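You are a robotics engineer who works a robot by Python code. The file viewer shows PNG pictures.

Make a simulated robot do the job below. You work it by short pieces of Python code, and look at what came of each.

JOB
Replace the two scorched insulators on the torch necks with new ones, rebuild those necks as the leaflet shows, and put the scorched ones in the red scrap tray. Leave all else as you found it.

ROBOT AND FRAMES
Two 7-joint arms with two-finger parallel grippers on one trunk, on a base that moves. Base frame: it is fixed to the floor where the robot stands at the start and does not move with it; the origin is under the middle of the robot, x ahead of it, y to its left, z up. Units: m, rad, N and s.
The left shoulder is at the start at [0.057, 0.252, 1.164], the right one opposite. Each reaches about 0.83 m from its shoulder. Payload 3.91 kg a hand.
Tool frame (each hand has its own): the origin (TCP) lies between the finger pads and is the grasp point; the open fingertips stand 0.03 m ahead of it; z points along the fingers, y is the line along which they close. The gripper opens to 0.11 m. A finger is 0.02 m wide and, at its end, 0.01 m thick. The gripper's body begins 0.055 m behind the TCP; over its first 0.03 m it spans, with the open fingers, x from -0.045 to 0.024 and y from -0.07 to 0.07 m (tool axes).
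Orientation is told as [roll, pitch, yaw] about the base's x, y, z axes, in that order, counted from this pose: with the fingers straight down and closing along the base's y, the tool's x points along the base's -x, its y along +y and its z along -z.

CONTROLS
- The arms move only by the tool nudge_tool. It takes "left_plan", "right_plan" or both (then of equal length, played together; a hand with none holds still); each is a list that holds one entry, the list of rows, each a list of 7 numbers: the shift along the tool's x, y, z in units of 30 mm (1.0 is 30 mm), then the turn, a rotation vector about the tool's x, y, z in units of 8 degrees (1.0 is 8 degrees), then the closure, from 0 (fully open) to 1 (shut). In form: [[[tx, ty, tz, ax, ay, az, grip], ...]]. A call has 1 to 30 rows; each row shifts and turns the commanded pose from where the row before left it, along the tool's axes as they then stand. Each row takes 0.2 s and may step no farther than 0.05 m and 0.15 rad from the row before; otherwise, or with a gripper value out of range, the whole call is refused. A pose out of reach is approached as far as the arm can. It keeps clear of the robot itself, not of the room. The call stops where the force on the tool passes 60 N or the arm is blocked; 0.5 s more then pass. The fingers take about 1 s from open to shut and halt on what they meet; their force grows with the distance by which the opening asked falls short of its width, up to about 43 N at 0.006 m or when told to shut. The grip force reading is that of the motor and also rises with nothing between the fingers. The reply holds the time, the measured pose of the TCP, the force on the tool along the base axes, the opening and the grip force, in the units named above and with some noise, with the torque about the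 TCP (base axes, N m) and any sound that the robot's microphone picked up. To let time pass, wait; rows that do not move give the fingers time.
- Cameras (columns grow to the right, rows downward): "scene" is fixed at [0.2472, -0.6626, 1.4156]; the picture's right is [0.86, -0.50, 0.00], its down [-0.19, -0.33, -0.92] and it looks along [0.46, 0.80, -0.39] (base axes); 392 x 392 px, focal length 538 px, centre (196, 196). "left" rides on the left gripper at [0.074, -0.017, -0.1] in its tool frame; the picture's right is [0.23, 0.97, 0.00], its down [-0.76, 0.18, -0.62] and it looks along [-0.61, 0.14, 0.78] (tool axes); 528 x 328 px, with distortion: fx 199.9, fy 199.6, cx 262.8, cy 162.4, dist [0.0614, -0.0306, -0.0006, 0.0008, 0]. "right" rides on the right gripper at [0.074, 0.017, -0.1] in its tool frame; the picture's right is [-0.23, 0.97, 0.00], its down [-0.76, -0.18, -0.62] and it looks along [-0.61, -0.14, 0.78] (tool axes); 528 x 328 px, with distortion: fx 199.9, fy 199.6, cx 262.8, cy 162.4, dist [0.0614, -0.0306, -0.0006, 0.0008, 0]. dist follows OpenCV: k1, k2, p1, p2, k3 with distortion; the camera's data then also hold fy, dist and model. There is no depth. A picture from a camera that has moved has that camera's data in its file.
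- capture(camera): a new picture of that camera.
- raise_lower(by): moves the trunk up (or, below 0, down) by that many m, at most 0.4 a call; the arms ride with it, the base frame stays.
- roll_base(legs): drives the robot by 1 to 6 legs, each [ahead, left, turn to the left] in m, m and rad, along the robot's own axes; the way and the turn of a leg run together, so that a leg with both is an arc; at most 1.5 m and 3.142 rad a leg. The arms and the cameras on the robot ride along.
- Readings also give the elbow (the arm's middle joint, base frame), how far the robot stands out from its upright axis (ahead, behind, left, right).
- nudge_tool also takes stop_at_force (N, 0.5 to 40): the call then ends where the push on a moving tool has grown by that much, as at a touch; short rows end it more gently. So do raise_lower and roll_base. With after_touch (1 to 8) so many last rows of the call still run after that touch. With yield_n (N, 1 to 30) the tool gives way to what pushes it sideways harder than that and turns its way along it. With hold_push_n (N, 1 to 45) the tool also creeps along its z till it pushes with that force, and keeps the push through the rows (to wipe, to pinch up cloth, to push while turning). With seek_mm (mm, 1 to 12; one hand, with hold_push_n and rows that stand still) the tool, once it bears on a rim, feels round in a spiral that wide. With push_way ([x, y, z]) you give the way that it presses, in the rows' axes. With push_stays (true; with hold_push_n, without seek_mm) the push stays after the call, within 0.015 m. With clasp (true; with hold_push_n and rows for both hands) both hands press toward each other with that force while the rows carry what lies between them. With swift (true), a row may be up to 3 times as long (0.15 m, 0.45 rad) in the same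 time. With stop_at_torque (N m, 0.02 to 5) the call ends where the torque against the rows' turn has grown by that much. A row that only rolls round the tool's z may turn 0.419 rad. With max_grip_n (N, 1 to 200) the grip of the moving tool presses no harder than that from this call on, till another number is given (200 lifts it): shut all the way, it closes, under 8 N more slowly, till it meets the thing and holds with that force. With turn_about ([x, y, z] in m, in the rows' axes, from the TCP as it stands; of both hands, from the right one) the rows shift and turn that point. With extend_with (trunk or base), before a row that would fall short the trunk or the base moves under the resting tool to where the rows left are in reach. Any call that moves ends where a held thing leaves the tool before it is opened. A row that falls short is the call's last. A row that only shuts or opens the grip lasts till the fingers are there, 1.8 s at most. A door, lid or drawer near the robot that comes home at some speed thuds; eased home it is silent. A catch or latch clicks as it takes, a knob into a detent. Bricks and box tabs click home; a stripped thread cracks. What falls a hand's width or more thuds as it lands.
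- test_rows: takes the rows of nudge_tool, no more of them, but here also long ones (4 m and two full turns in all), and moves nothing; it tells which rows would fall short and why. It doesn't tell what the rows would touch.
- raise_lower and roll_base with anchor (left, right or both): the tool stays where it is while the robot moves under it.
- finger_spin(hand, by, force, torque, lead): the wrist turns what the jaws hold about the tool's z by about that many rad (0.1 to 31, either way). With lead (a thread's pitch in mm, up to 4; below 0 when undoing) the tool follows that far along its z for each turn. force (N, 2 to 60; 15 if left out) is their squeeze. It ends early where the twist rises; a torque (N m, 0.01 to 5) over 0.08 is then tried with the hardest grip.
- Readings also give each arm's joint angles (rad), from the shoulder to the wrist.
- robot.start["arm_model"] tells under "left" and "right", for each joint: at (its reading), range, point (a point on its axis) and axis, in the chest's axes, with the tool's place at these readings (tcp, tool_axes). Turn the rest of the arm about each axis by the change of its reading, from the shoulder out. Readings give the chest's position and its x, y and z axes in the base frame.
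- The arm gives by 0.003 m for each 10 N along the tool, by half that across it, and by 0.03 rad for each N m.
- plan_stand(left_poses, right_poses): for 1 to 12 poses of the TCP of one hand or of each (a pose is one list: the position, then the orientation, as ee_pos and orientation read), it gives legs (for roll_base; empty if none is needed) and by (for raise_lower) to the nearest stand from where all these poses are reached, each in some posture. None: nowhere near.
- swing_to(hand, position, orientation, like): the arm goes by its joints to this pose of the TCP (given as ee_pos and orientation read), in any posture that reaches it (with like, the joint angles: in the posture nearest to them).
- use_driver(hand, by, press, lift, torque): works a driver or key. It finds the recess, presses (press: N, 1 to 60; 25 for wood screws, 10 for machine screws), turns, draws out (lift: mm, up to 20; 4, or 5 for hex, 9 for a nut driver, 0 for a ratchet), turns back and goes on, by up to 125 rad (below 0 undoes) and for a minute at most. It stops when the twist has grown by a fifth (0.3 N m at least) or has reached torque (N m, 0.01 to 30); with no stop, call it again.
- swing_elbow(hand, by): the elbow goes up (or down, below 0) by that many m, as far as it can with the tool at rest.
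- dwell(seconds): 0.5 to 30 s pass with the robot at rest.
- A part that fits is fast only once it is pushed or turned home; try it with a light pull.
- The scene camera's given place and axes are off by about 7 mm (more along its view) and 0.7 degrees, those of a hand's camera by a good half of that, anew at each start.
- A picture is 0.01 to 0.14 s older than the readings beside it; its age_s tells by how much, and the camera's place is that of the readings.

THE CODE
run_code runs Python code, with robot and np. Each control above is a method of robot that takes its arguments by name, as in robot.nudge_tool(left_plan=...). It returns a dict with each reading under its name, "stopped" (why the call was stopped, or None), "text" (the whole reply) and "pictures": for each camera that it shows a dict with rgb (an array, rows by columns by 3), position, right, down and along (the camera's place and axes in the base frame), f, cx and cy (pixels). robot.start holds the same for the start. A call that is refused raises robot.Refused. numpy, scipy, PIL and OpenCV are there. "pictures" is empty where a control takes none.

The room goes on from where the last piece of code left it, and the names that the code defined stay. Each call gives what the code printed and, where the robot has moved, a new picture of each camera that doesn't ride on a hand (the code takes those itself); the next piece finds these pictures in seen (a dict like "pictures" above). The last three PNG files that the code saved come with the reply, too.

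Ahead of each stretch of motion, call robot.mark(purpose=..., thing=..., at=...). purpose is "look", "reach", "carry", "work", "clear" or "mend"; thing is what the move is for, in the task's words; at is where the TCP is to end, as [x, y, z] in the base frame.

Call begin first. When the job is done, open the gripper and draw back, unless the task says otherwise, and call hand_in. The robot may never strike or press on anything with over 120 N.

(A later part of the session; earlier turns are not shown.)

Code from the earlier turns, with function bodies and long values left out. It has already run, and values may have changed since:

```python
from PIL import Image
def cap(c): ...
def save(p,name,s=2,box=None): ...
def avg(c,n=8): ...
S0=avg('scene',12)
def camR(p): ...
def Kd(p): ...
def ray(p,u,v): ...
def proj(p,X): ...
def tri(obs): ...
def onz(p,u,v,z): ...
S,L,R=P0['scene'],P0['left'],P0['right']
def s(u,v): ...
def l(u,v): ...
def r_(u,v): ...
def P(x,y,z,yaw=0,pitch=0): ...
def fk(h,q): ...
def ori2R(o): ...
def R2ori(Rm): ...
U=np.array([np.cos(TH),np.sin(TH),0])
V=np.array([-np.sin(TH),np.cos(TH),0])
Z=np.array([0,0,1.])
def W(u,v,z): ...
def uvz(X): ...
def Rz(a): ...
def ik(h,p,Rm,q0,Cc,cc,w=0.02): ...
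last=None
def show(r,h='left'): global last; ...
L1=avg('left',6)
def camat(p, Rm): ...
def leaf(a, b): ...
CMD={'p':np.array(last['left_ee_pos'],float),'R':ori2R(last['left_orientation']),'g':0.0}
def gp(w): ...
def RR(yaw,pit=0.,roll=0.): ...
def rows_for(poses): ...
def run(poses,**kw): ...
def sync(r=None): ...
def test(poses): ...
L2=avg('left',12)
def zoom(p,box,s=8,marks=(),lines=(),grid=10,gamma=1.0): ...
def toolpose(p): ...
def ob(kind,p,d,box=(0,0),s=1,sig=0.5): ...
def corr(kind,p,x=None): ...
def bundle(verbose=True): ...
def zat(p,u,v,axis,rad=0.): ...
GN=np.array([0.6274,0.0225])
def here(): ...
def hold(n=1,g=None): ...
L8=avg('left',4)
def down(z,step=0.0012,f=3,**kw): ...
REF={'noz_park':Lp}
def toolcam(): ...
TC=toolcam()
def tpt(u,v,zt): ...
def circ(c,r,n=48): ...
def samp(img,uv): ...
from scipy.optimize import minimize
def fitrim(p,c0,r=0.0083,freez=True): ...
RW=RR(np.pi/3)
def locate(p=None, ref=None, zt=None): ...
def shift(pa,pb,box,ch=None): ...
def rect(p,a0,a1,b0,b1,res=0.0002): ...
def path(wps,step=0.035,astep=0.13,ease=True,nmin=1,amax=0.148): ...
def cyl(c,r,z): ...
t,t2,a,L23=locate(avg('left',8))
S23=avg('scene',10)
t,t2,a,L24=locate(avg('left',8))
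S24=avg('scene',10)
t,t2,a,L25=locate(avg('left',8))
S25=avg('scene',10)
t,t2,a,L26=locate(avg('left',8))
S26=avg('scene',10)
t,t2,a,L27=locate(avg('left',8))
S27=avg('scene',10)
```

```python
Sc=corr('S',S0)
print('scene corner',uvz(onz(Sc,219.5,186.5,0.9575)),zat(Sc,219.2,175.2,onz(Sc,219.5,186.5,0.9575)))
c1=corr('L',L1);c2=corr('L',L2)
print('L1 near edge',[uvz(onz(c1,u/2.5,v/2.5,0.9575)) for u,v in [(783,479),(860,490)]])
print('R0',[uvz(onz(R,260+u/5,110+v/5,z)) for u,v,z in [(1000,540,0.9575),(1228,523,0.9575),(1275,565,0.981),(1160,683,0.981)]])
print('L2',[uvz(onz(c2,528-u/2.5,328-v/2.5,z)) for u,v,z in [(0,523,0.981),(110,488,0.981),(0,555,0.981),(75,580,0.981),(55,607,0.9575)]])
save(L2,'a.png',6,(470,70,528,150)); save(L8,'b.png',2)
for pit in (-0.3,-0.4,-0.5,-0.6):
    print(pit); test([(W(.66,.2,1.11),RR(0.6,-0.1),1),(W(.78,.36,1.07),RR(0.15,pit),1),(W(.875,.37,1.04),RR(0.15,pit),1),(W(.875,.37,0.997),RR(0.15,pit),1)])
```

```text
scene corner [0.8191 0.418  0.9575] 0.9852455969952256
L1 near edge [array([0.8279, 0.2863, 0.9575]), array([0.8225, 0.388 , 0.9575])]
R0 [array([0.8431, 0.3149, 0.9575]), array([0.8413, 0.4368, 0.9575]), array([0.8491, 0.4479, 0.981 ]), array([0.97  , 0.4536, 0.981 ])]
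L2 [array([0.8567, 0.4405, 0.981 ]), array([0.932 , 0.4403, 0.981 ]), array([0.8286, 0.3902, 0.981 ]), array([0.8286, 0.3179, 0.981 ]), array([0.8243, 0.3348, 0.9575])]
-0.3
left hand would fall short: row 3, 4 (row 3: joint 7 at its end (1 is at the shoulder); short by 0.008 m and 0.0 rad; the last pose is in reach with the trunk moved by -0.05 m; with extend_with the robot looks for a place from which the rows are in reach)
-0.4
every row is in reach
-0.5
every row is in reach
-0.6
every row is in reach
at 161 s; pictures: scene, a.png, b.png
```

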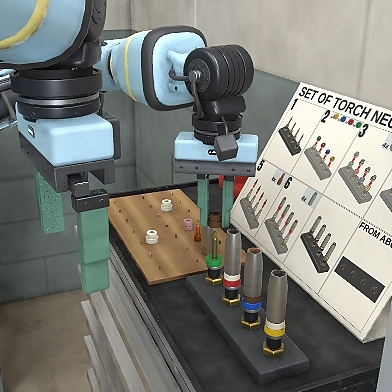

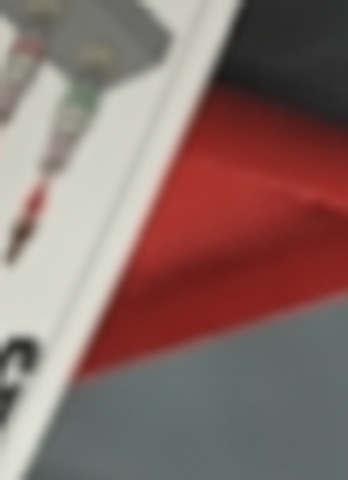

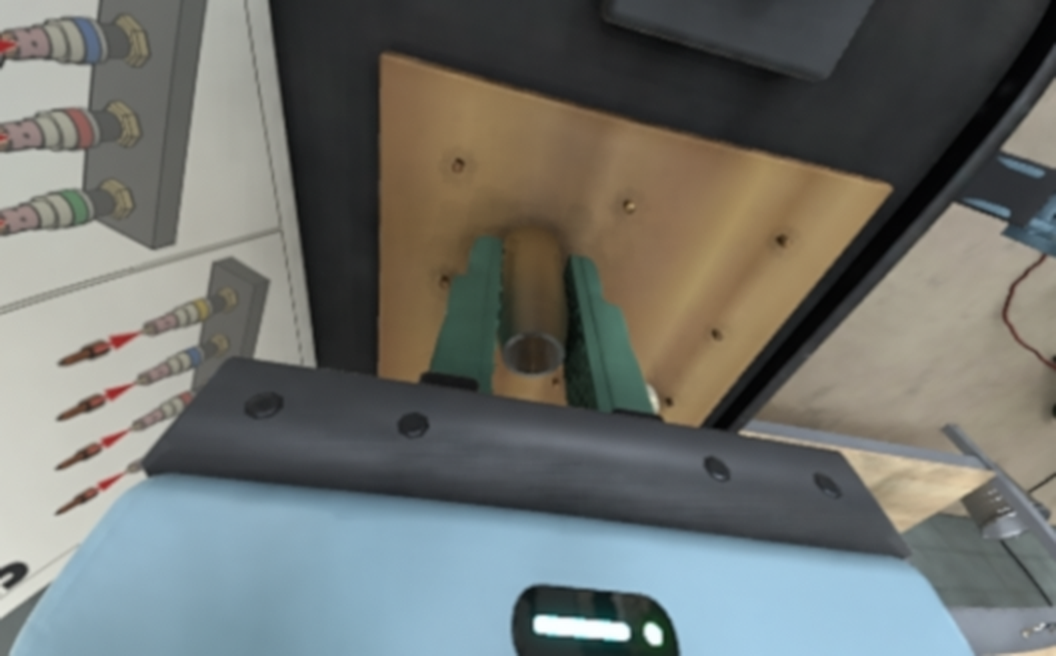

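```python
RT=RR(0.3,-0.45); TR=np.array([0.866,0.362])
robot.mark(purpose='carry',thing='scorched insulator of the green neck',at=list(W(*TR,0.998)))
ps=path([(W(0.64,0.09,1.112),RR(0.9,-0.04)),(W(0.70,0.27,1.10),RR(0.5,-0.28)),(W(0.80,0.355,1.07),RT),(W(*TR,1.035),RT)],step=0.04)
print(len(ps)); r=run(ps); print(r['left_joint angles'])
L28=avg('left',6); save(L28,'a.png',2.5); S28=avg('scene',4); save(S28,'b.png',5,(130,90,310,260))
```

```text
13
t 163.8 stop None uvz [0.8663 0.3639 1.034 ] ori [-0.001, -0.451, 0.169] F [-0.2 -1.1  0.9] M [0.0, 0.01, -0.03] gap 0.0207 gf 20.5
    ["left joints allow a turn about the tool's z of: [0.349, -5.585]"]
    err mm [ 0.3  1.9 -1. ] rot [-0.001 -0.001 -0.001]
[2.087, 0.531, -1.672, 0.798, -1.719, 1.216, -2.55]
at 164 s; pictures: scene, a.png, b.png
```

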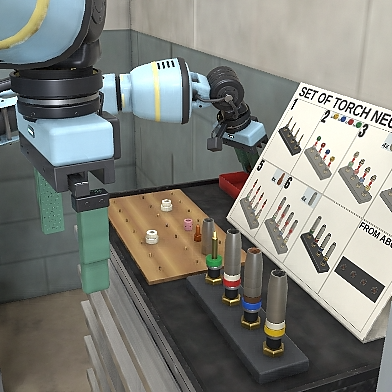

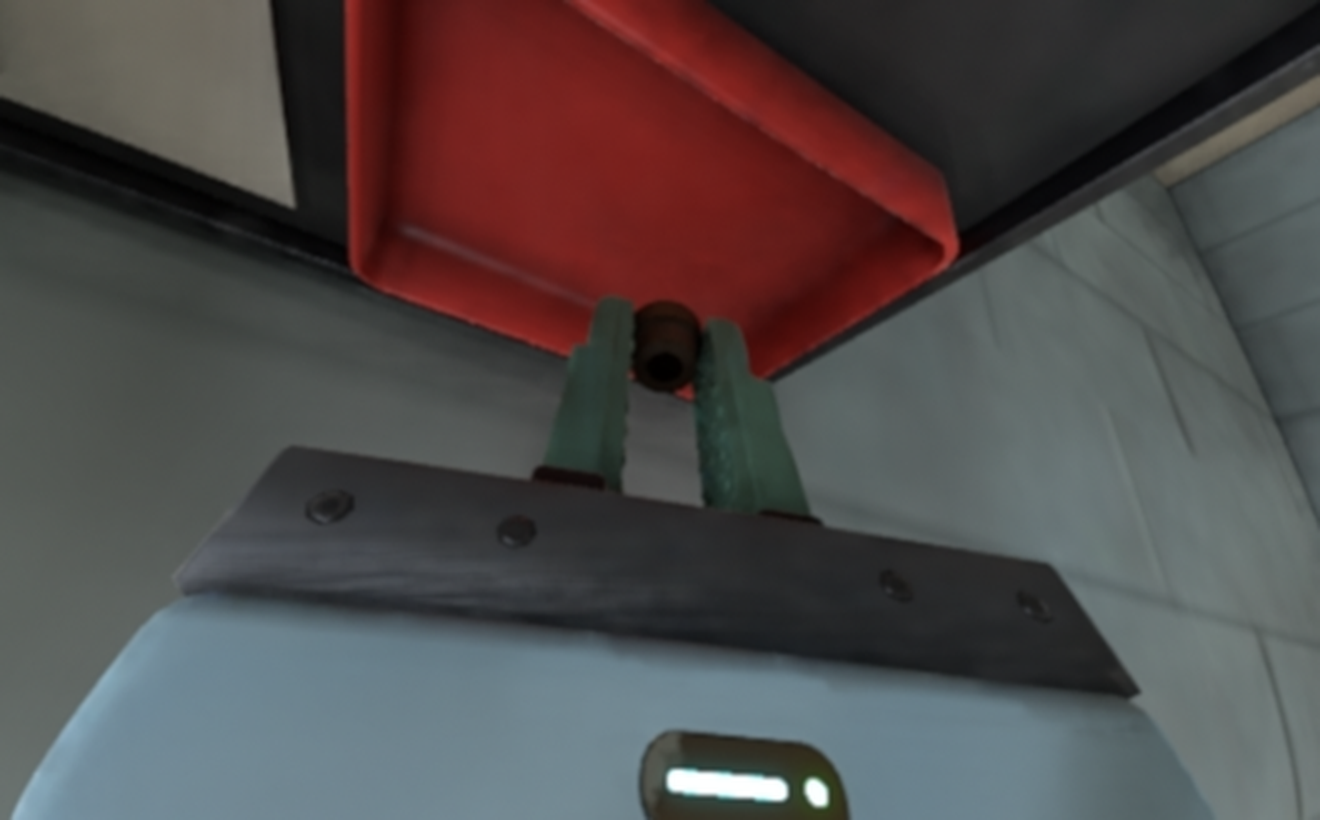

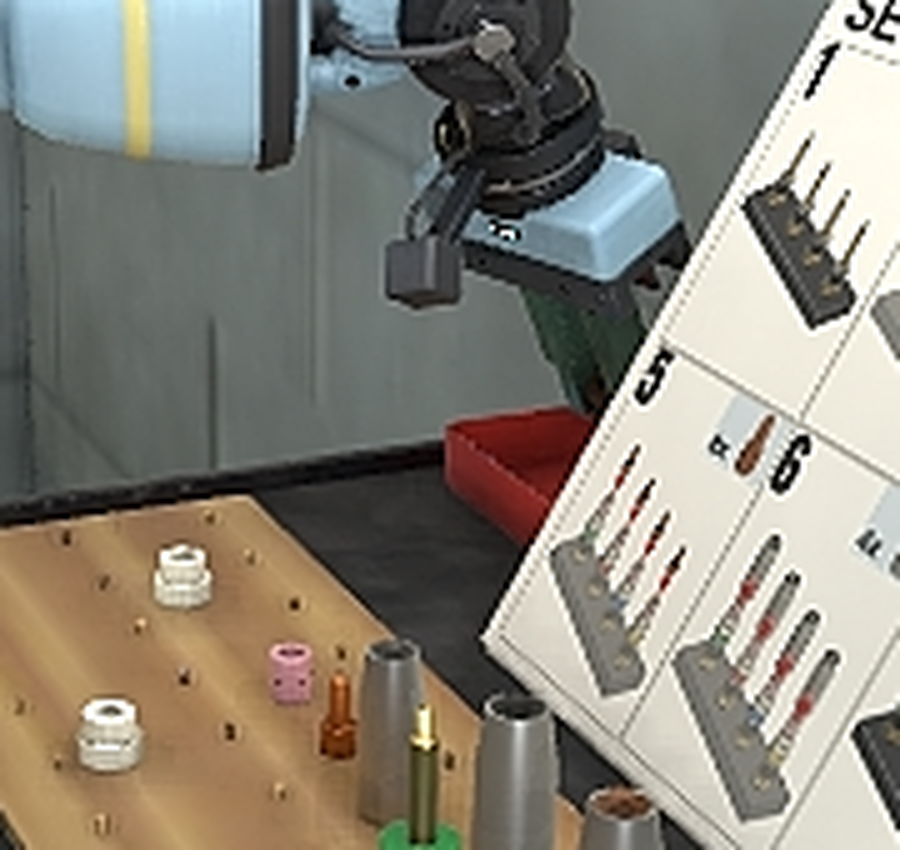

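```python
c=corr('L',L28)
print([uvz(onz(c,u/2.5,v/2.5,z)).round(3) for u,v,z in [(958,255,.985),(355,275,.985),(945,175,.9575),(398,228,.96),(690,400,.985)]])
r=run(path([(W(TR[0],TR[1]+0.008,1.008),)],step=0.014))
r=down(0.997,step=0.003)
robot.mark(purpose='clear',thing='scorched insulator of the green neck',at=list(W(TR[0]-0.02,TR[1],1.05)))
r=run(hold(1,gp(0.04))+hold(1,gp(0.04)))
L29=avg('left',4); save(L29,'a.png',2.5)
```

```text
[array([0.825, 0.427, 0.985]), array([0.942, 0.277, 0.985]), array([0.822, 0.424, 0.958]), array([0.941, 0.283, 0.96 ]), array([0.946, 0.417, 0.985])]
t 164.8 stop None uvz [0.8675 0.3712 1.0087] ori [-0.001, -0.452, 0.171] F [-0.2 -0.   0.1] M [0.0, 0.01, -0.01] gap 0.0207 gf 21.1
    ["left joints allow a turn about the tool's z of: [0.349, -5.585]"]
    err mm [1.5 1.2 0.7] rot [-0.001 -0.002  0.001]
t 165.9 stop None uvz [0.8671 0.3711 0.9953] ori [-0.001, -0.452, 0.171] F [-0.4  0.3 -0.2] M [-0.02, -0.03, 0.01] gap 0.0207 gf 21.3
    ["left joints allow a turn about the tool's z of: [0.349, -5.585]"]
    err mm [ 1.1  1.1 -1.7] rot [-0.001 -0.002  0.001]
t 166.7 stop None uvz [0.8671 0.3711 0.9953] ori [-0.001, -0.452, 0.171] F [-0.4 -0.2  0.9] M [0.01, 0.01, 0.01] gap 0.0395 gf 0.0
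    ['left_mean force: [0.09, -0.22, -0.07]', "left joints allow a turn about the tool's z of: [0.349, -5.585]"]
    err mm [ 1.1  1.1 -1.7] rot [-0.001 -0.002  0.001]
at 167 s; pictures: scene, a.png
```

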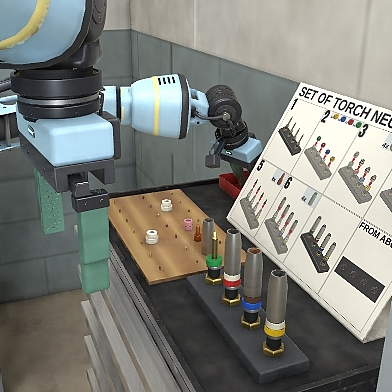

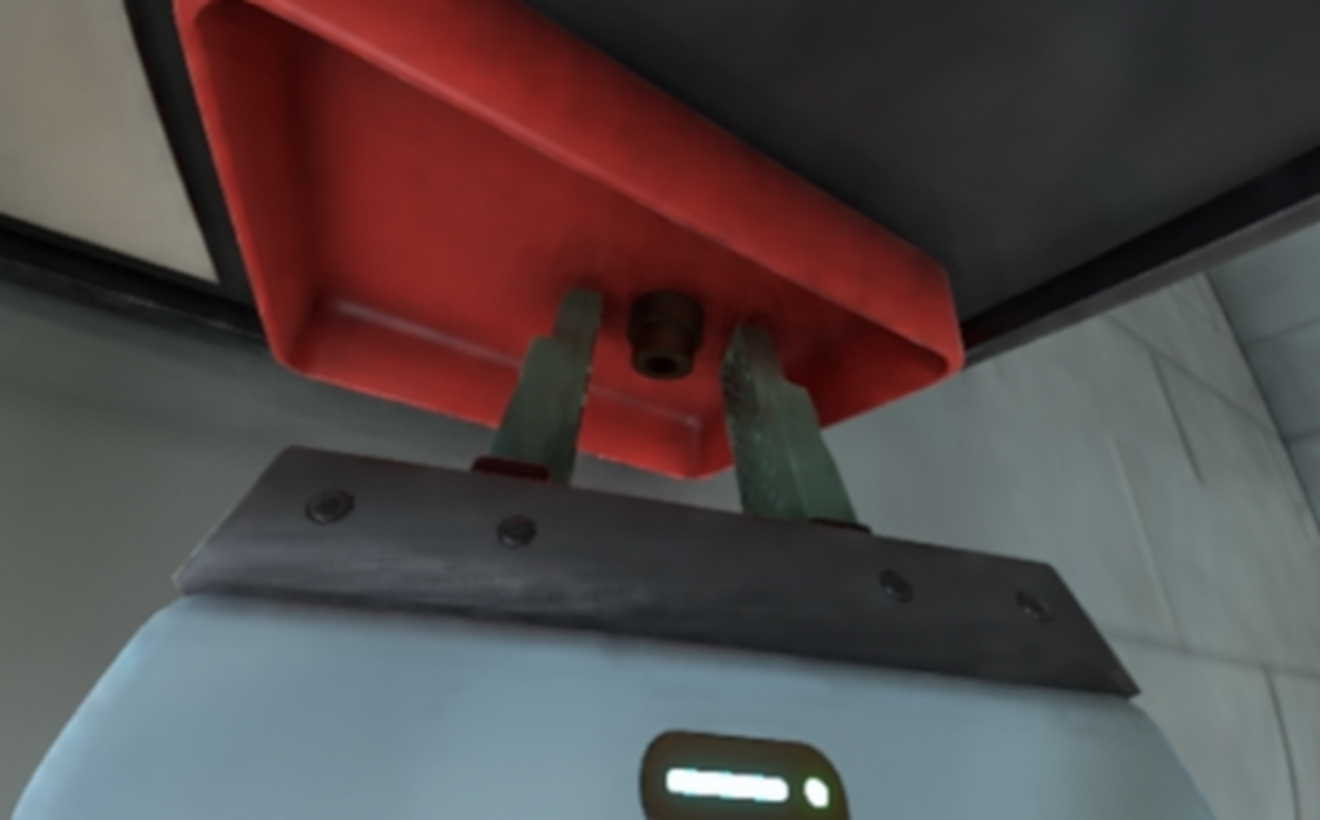

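```python
print(uvz(onz(Sc,166.6,201.4,0.9835)),uvz(onz(Sc,151.9,232.1,0.9835)))
I2=np.array([0.6575,0.3295])
robot.mark(purpose='reach',thing='new insulator',at=list(W(*I2,1.0)))
ps=path([(W(0.85,0.367,1.045),RT),(W(0.76,0.35,1.065),RR(0.6,-0.22),gp(0.036)),(W(0.668,0.331,1.045),RW,gp(0.034)),(W(*I2,1.022),RW)],step=0.035)
print(len(ps)); r=run(ps); here()
L30=avg('left',8); zoom(L30,(220,70,320,170),8,lines=[proj(TC,[[0,0,-0.02],[0,0,0.08]])]).save('a.png')
```

```text
[0.6576 0.3257 0.9835] [0.5864 0.2048 0.9835]
10
t 169.2 stop None uvz [0.6574 0.3294 1.0213] ori [0.0, -0.001, 0.916] F [-0.3  0.4  0.3] M [0.02, -0.02, 0.02] gap 0.0339 gf 0.1
    ["left joints allow a turn about the tool's z of: [1.571, -4.363]"]
    err mm [-0.1 -0.1 -0.7] rot [ 0.001 -0.001 -0.001]
   here [0.6578 0.3297 1.0214] ori [-0.0001 -0.0012 -0.5265] tip [0.6579 0.3298 0.9914]
at 169 s; pictures: scene, a.png
```

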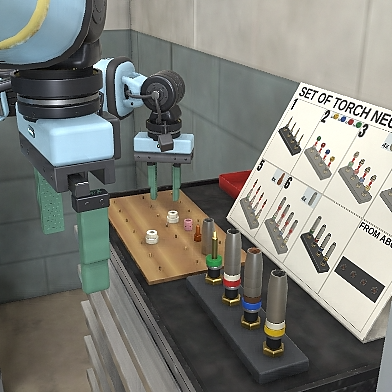

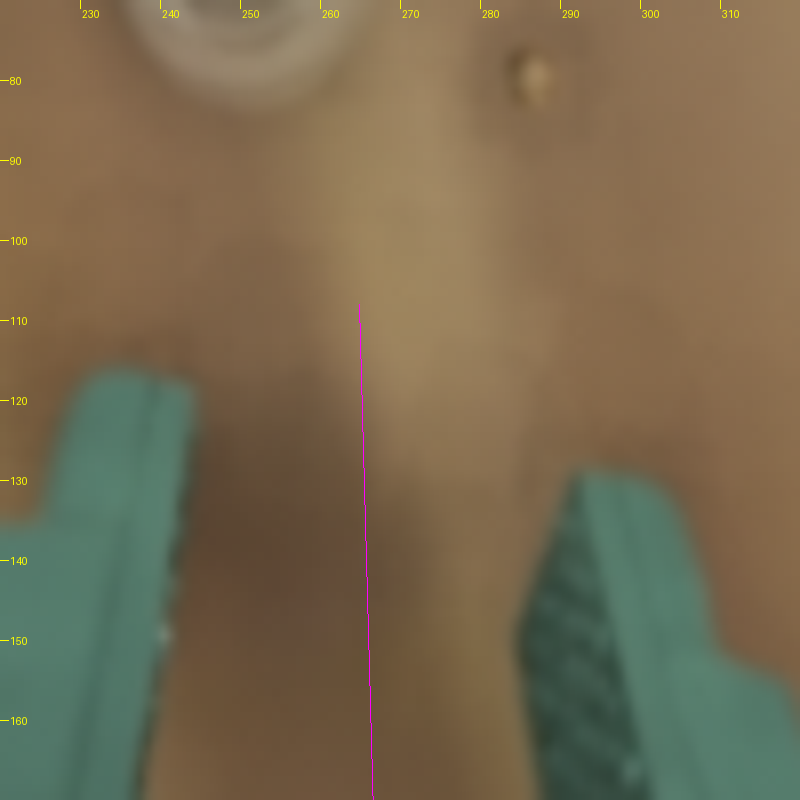

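```python
print(last['text'])
S30=avg('scene',10); save(L30,'a.png',2.5)
Image.fromarray(np.hstack([np.array(zoom(p,(140,180,245,290),7)) for p in (S28,S30)])).save('b.png')
zoom(L30,(220,30,290,100),12).save('c.png')
for n,b in dict(i1=(144,228,160,246),dif=(182,217,194,232),tip=(193,222,201,243),noz=(202,217,213,232),nut=(204,274,222,286),ynut=(260,338,286,358),tray=(217,172,230,195),board=(143,275,175,287)).items(): print(n,shift(S28,S30,b))
```

```text
time_s: 169.2
left_ee_pos: [0.6946, 0.2414, 1.0213]
left_orientation: [0.0, -0.001, 0.916]
left_wrist_force: [-0.2, 0.4, 0.3]
left_moment: [0.02, -0.02, 0.02]
left_finger_gap: 0.0339
left_grip_force: 0.1
left_joint angles: [2.18, 0.946, -1.71, 1.627, -1.459, 1.583, -1.436]
left_elbow: [0.4567, 0.4391, 1.2072]
right_ee_pos: [0.3593, -0.2445, 1.209]
right_orientation: [0.001, 0.003, -0.006]
right_wrist_force: [-0.7, 0.4, 1.2]
right_moment: [0.01, -0.03, -0.01]
right_finger_gap: 0.1101
right_grip_force: 0.1
right_joint angles: [0.358, 2.456, 0.841, 2.313, -0.49, 1.367, -2.197]
right_elbow: [0.1665, -0.4834, 1.435]
left joints allow a turn about the tool's z of: [1.571, -4.363]
trunk travel left (down, up): [-0.427, 0.087]
robot x, y, heading: [0.1282, -0.0353, -0.114]
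stands out: [0.591, 0.28, 0.575, 0.523]
chest position: [0.1655, -0.0337, 1.1749]
chest axes: [[0.9088, -0.1071, -0.4034], [0.1171, 0.9931, 0.0001], [0.4006, -0.0473, 0.915]]
i1 [-0. -0.]
dif [0.15 0.1 ]
tip [ 0.01 -0.  ]
noz [0.   0.01]
nut [-0.03 -0.  ]
ynut [-0.01  0.  ]
tray [ 0.03 -0.09]
board [-0.04  0.02]
at 169 s; pictures: a.png, b.png, c.png
```

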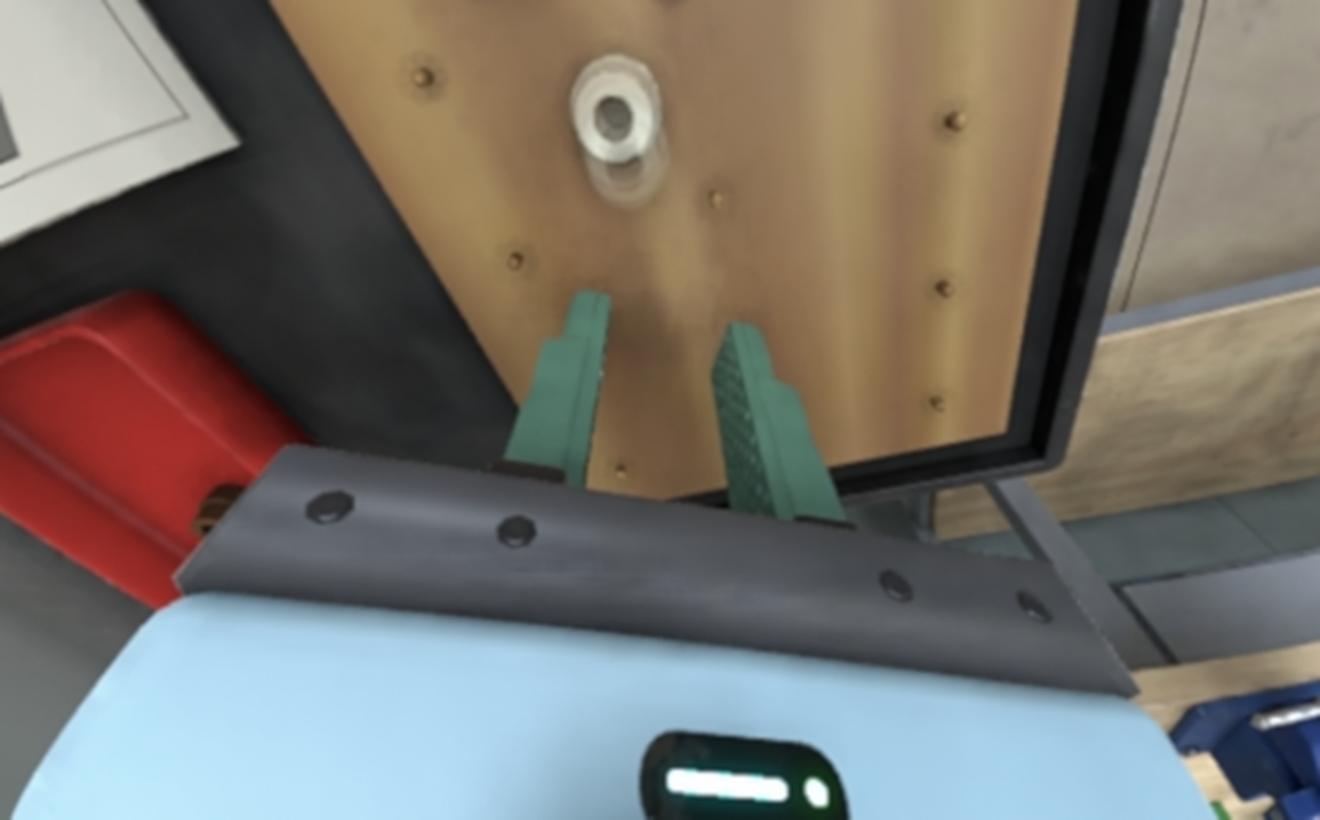

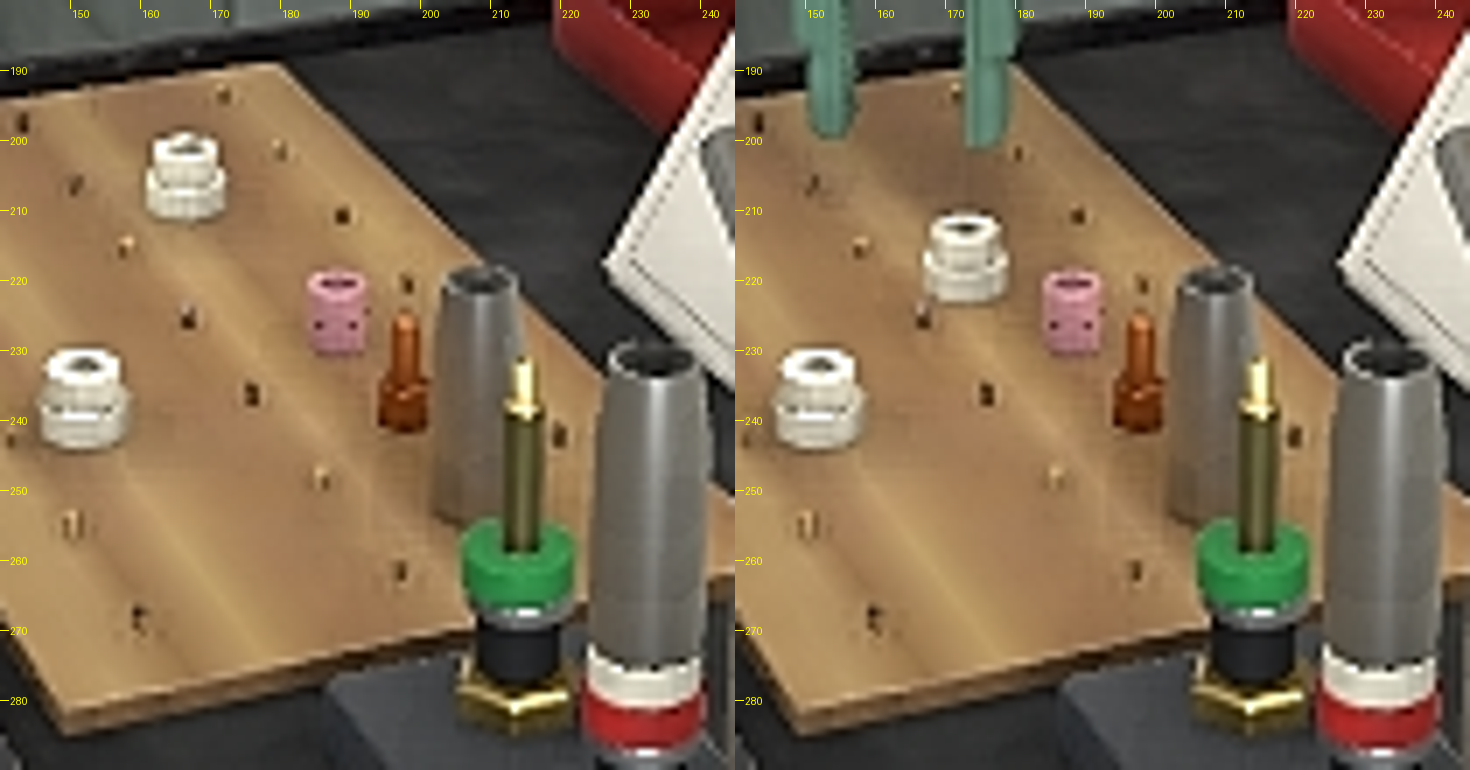

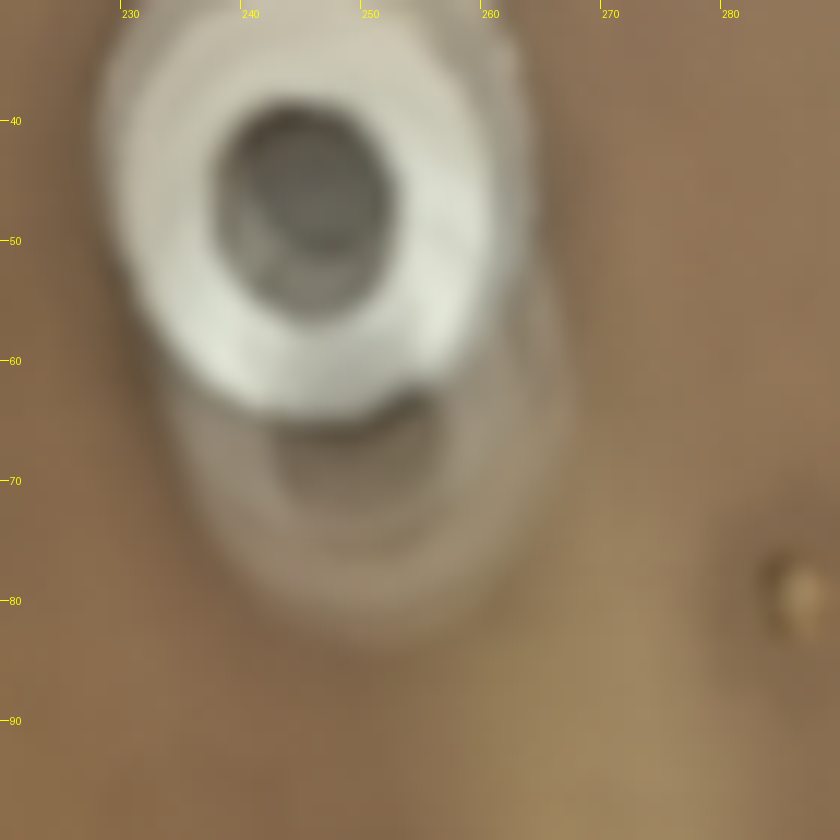

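```python
L31=avg('left',8); a,b=toolpose(L31)
def fitedge(p,c0,r,sign,ch=None,rng=3,arc=None):
    # circle (tool frame) with the strongest radial edge; sign=+1: brighter outside
    img=np.asarray(p['rgb']).astype(float); img=img.mean(2) if ch is None else img@np.array(ch)
    def f(x):
        c=np.array([x[0]/1000,x[1]/1000,c0[2]])
        d=samp(img,proj(TC,circ(c,r+0.0007,60)))-samp(img,proj(TC,circ(c,r-0.0007,60)))
        return -sign*np.mean(np.sign(d)*np.sqrt(np.abs(d)))
    best=min(((f(np.array(c0[:2])*1000+[i,j]),i,j) for i in np.arange(-rng,rng+.1,.5) for j in np.arange(-rng,rng+.1,.5)))
    x0=np.array(c0[:2])*1000+best[1:]
    so=minimize(f,x0,method='Nelder-Mead',options=dict(initial_simplex=x0+np.vstack([np.zeros(2),np.diag([.3,.3])]),xatol=.01,fatol=.001))
    return np.r_[so.x/1000,c0[2]],-so.fun
# held old insulator: top hole in the tool frame
zt=1.0498-1.0362
c,sc=fitedge(L27,[0,0,zt],0.0048,1); print('old insulator in hand',c,sc)
zt=1.0214-0.9837
c,sc=fitedge(L31,tpt(245.5,47.5,zt),0.0048,1); X=uvz(a+b@c); print(c,sc,X, uvz(onz(Sc,172.8,212.6,0.9837)))
print(tri([(Sc,172.8,212.6),(corr('L',L31),*proj(TC,c))])[0]@np.array([U,V,Z]).T)
zoom(L31,(220,15,290,85),12,lines=[proj(TC,circ(c,0.0048)),proj(TC,circ(c,0.0095)),proj(TC,circ(c+[0,0,0.009],0.011))]).save('a.png')
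```

```text
old insulator in hand [ 0.0002 -0.0001  0.0136] 3.462887291737529
[ 0.0514 -0.0252  0.0377] 11.36260156557059 [0.6533 0.2728 0.9836] [0.6501 0.2691 0.9837]
[0.6526 0.2733 0.9816]
at 169 s; pictures: a.png
```

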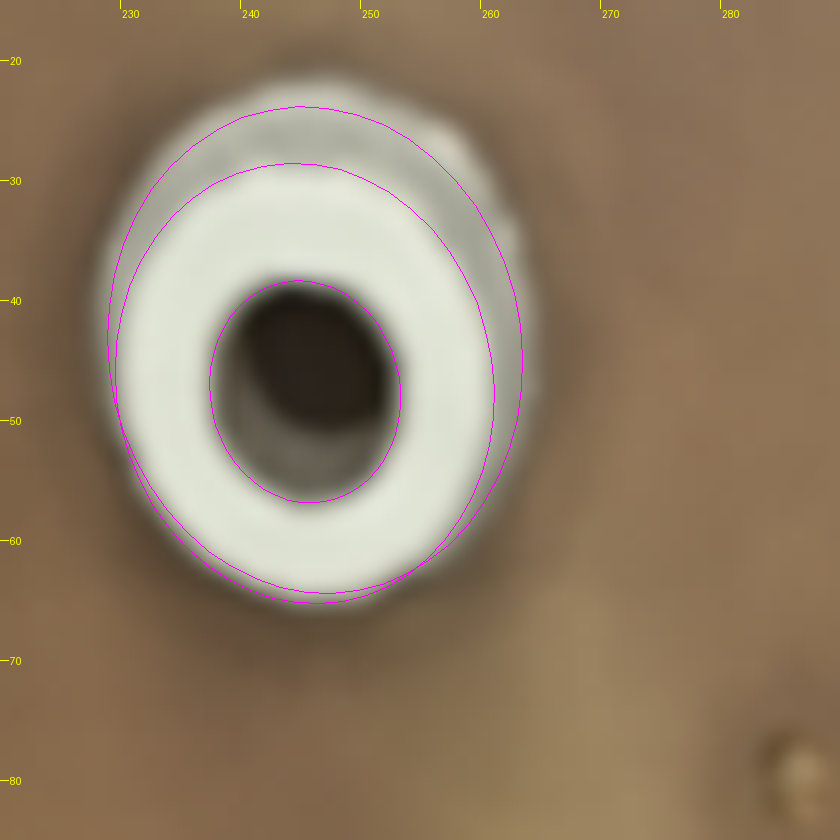

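```python
I2=np.array([0.6529,0.2728])
robot.mark(purpose='reach',thing='new insulator',at=list(W(*I2,1.0)))
r=run(path([(W(0.6535,0.279,1.021),),(W(*I2,1.012),),(W(*I2,1.0),)],step=0.02)); a,b=here()
L32=avg('left',8); S32=avg('scene',8)
zt=1.0-0.9837; c,sc=fitedge(L32,[0,0,zt],0.0048,1); print(c,sc)
zoom(L32,(225,100,305,175),10,lines=[proj(TC,circ(c,0.0048)),proj(TC,circ(c,0.0095)),proj(TC,circ(c+[0,0,0.018],0.0108))]).save('a.png'); zoom(S32,(150,190,205,240),14).save('b.png')
```

```text
t 170.8 stop None uvz [0.6523 0.2731 0.9982] ori [0.001, -0.002, 0.913] F [-0.5  0.3  0.3] M [0.0, -0.01, 0.01] gap 0.0339 gf 0.1
    ["left joints allow a turn about the tool's z of: [1.571, -4.189]"]
    err mm [-0.6  0.3 -1.8] rot [ 0.002 -0.    -0.004]
   here [0.6524 0.2724 0.9992] ori [ 0.0008 -0.0012 -0.5281] tip [0.6524 0.2725 0.9692]
[ 0.004  -0.0021  0.0163] 8.562537348831295
at 171 s; pictures: scene, a.png, b.png
```

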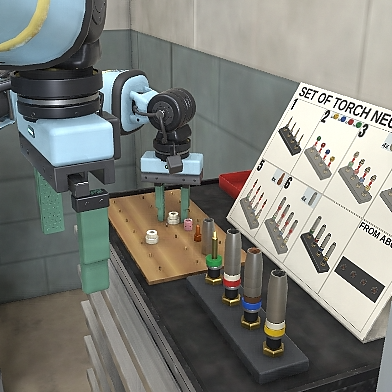

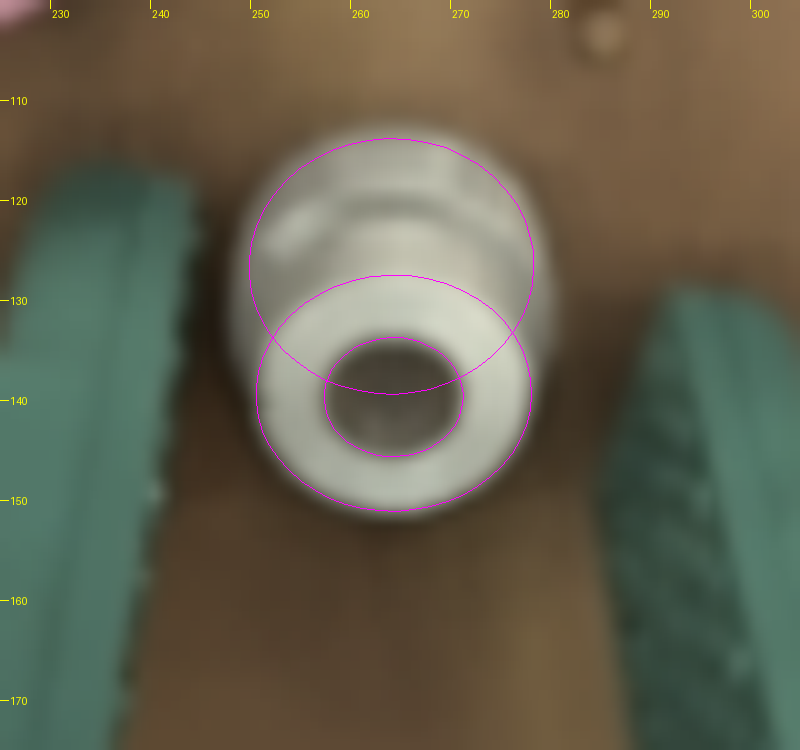

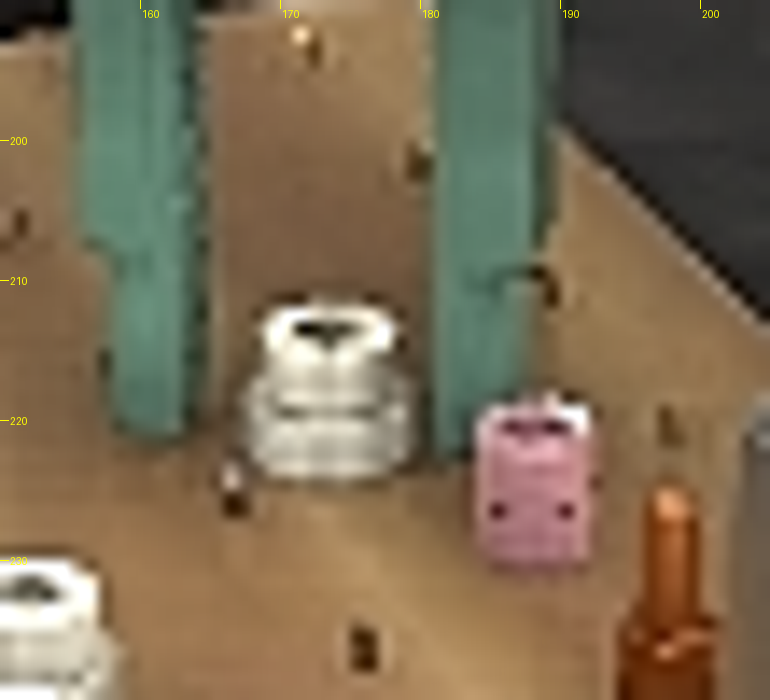

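```python
import time
zt=0.9990-0.9837
c1,_=fitedge(avg('left',4),[0.004,-0.002,zt],0.0048,1); time.sleep(1.0)
c2,_=fitedge(avg('left',4),[0.004,-0.002,zt],0.0048,1); print(c1,c2)
if np.linalg.norm(c1-c2)<0.0004:
    tg=CMD['p']+CMD['R']@np.array([c2[0]-0.0002,c2[1],0]); tg[2]=0.9995
    r=run(path([(tg,None,gp(0.030))],nmin=2))
    L33=avg('left',6); c,sc=fitedge(L33,[0,0,0.9987-0.9837],0.0048,1); print(c,sc); here()
    S33=avg('scene',8)
    zoom(L33,(225,100,305,175),10,lines=[proj(TC,circ(c,0.0048)),proj(TC,circ(c,0.0095)),proj(TC,circ(c+[0,0,0.018],0.0108))]).save('a.png'); zoom(S33,(150,190,205,240),14).save('b.png')
```

```text
[ 0.0046 -0.0022  0.0153] [ 0.0046 -0.0022  0.0153]
t 171.7 stop None uvz [0.6536 0.2696 0.9984] ori [-0.001, 0.0, 0.915] F [-0.6 -0.1  0. ] M [-0.03, -0.01, 0.01] gap 0.0301 gf 0.0
    ["left joints allow a turn about the tool's z of: [1.745, -4.189]"]
    err mm [ 0.9  1.7 -1.1] rot [-0.001 -0.001 -0.002]
[0.0015 0.0006 0.015 ] 7.3249304828596795
   here [0.653  0.269  0.9989] ori [ 0.0025 -0.0028 -0.5267] tip [0.653  0.2691 0.9689]
at 172 s; pictures: scene, a.png, b.png
```

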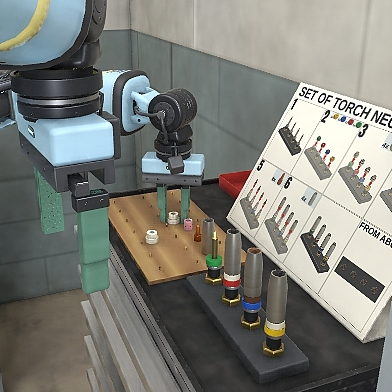

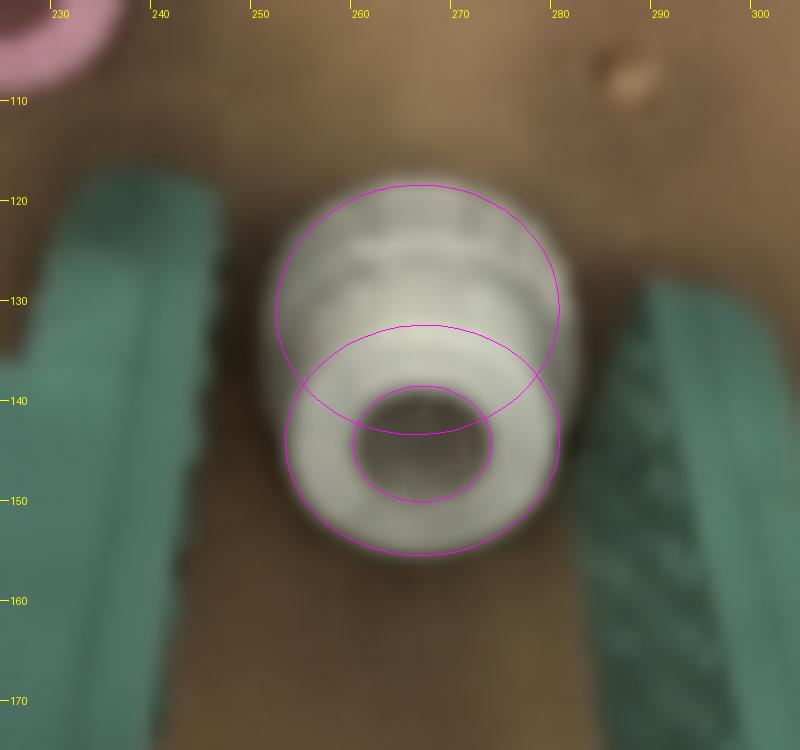

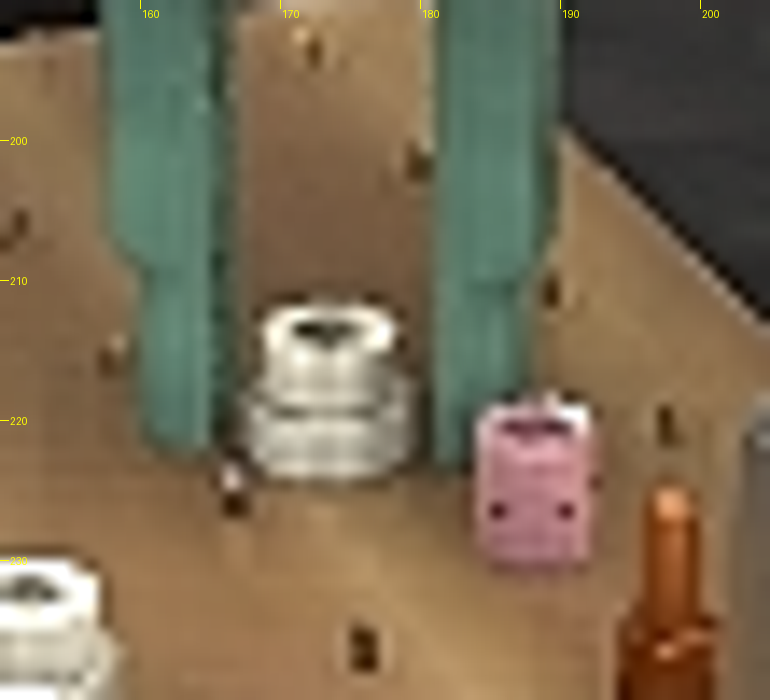

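```python
tg=CMD['p']+CMD['R']@np.array([0.0007,0,0])
r=run([(tg,RW,1.0)]*4,max_grip_n=18)
robot.mark(purpose='carry',thing='new insulator',at=list(W(*GN,1.052)))
c0=uvz(CMD['p'])
r=run(path([(W(c0[0],c0[1],1.03),),(W(0.648,0.20,1.085),),(W(0.632,0.06,1.108),),(W(*GN,1.101),)],step=0.032))
t,t2,a,L34=locate(avg('left',8)); S34=avg('scene',10)
c,sc=fitedge(L34,[0,0,0.0155],0.0048,1); print('in hand',c,sc)
zoom(L34,(220,60,310,180),8,gamma=0.8,lines=[proj(TC,[[0,0,-0.02],[0,0,0.08]]),proj(TC,circ(c,0.0048)),proj(TC,circ(c+[0,0,0.018],0.0108))]).save('a.png')
Image.fromarray(np.hstack([np.array(zoom(p,(195,200,235,270),14,grid=5)) for p in (S27,S34)])).save('b.png')
```

```text
t 173.1 stop None uvz [0.6521 0.2662 0.9996] ori [-0.001, 0.0, 0.915] F [-0.2 -0.1 -0.8] M [-0.02, -0.01, -0.01] gap 0.0221 gf 14.1
    ['left_mean force: [0.16, -0.32, 0.25]', "left joints allow a turn about the tool's z of: [1.745, -4.189]"]
    err mm [-0.2 -1.1  0.1] rot [-0.001 -0.001 -0.002]
t 175.8 stop None uvz [0.6281 0.0246 1.1019] ori [-0.001, 0.0, 0.915] F [ 0.4  0.3 -0.8] M [0.01, -0.04, 0.01] gap 0.0221 gf 13.8
    ["left joints allow a turn about the tool's z of: [2.094, -4.363]"]
    err mm [0.7 2.1 0.9] rot [-0.001 -0.001 -0.002]
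   rim says TCP [0.626  0.0242 1.1022] [0.6263 0.0245 1.1005] score 192 | pose [0.6266 0.0247 1.1005] | cmd [0.6274 0.0225 1.101 ] tilt [1.1 4. ]
in hand [0.0002 0.     0.0155] 6.449109971646257
at 176 s; pictures: scene, a.png, b.png
```

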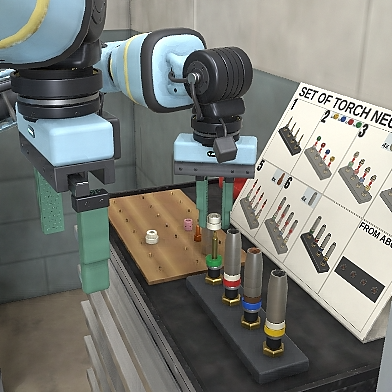

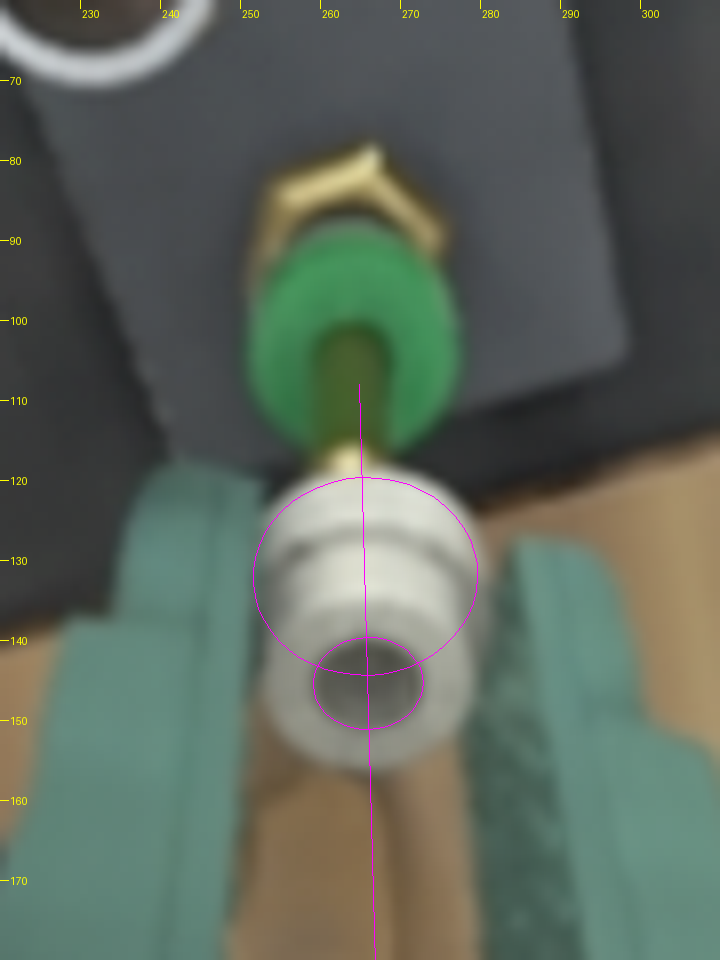

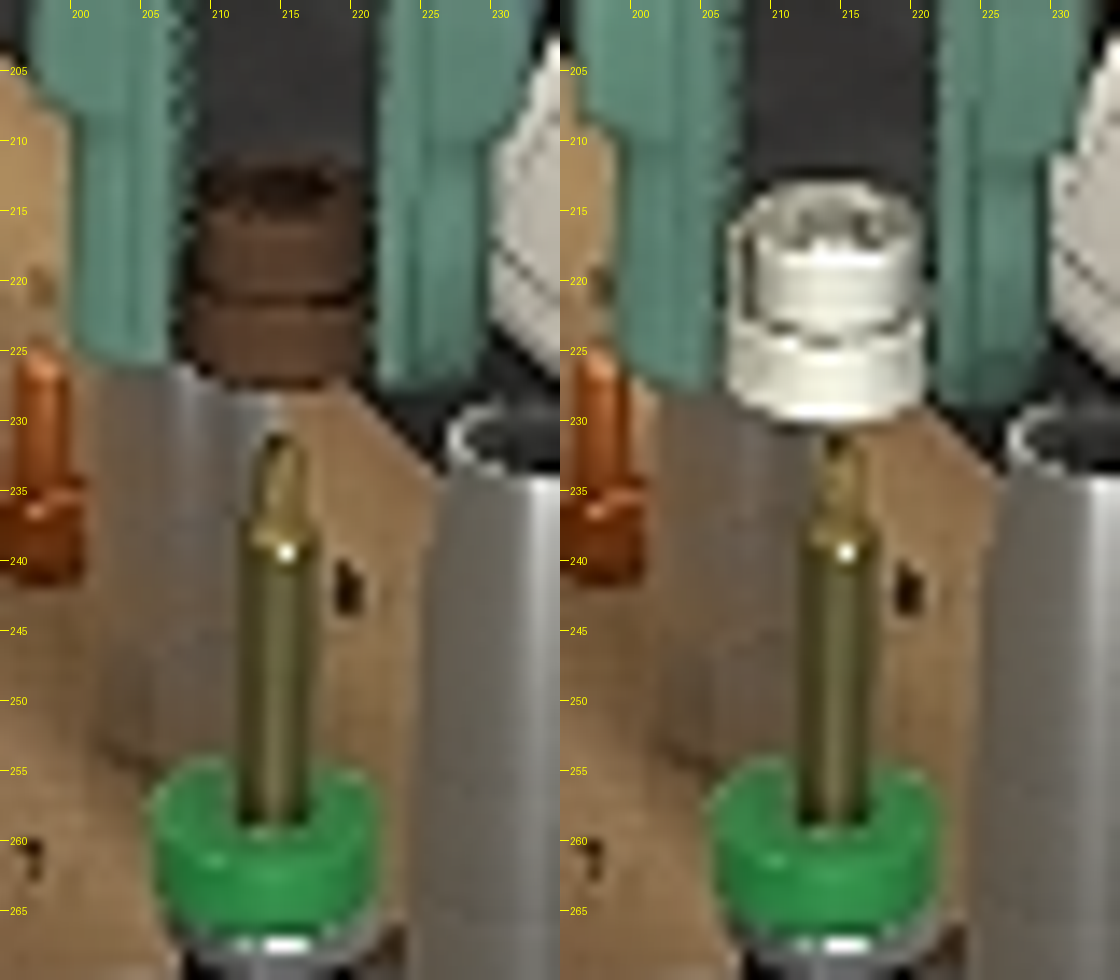

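```python
GR=np.array([0.6266,0.0232])   # neck axis as the rim measure gives it
def centre(t,t2,tgt):
    m=(t[:2]+t2[:2])/2; d=tgt-m; print('   offset mm',(d*1000).round(2)); return uvz(CMD['p'])[:2]+d
xy=centre(t,t2,GR)
robot.mark(purpose='carry',thing='new insulator',at=list(W(*xy,1.0515)))
r=run(path([(W(*xy,1.095),),(W(*xy,1.056),)],step=0.004,ease=False),stop_at_force=5)
if not r['stopped']:
    r=down(1.046,step=0.001,f=4)
t,t2,a,L35=locate(avg('left',8)); S35=avg('scene',10)
c,sc=fitedge(L35,[0,0,0.0155],0.0048,1); print('in hand',c,sc)
zoom(L35,(220,80,310,180),8,gamma=0.8).save('a.png')
Image.fromarray(np.hstack([np.array(zoom(p,(195,222,235,277),14,grid=5)) for p in (S26,S35)])).save('b.png')
```

```text
offset mm [ 0.48 -1.16]
t 177.6 stop stopped in row 7 (left hand): the force on the tool changed by as much as was asked; the commanded pose now lies on the row's line, as far along as the tool got uvz [0.628  0.0215 1.0838] ori [-0.001, 0.0, 0.915] F [-0.  -0.4  0.5] M [0.03, 0.02, -0.02] gap 0.0218 gf 14.5
    ["left joints allow a turn about the tool's z of: [2.094, -4.363]", "stopped in row 7 (left hand): the force on the tool changed by as much as was asked; the commanded pose now lies on the row's line, as far along as the tool got"]
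    err mm [ 0.1  0.2 27.8] rot [-0.001 -0.001 -0.002]
   rim says TCP [0.6267 0.0228 1.0841] [0.6267 0.0227 1.0843] score 182 | pose [0.6282 0.0223 1.0843] | cmd [0.6279 0.0213 1.056 ] tilt [0.2 3.2]
in hand [0.0002 0.     0.0155] 6.786634936515518
at 178 s; pictures: scene, a.png, b.png
```

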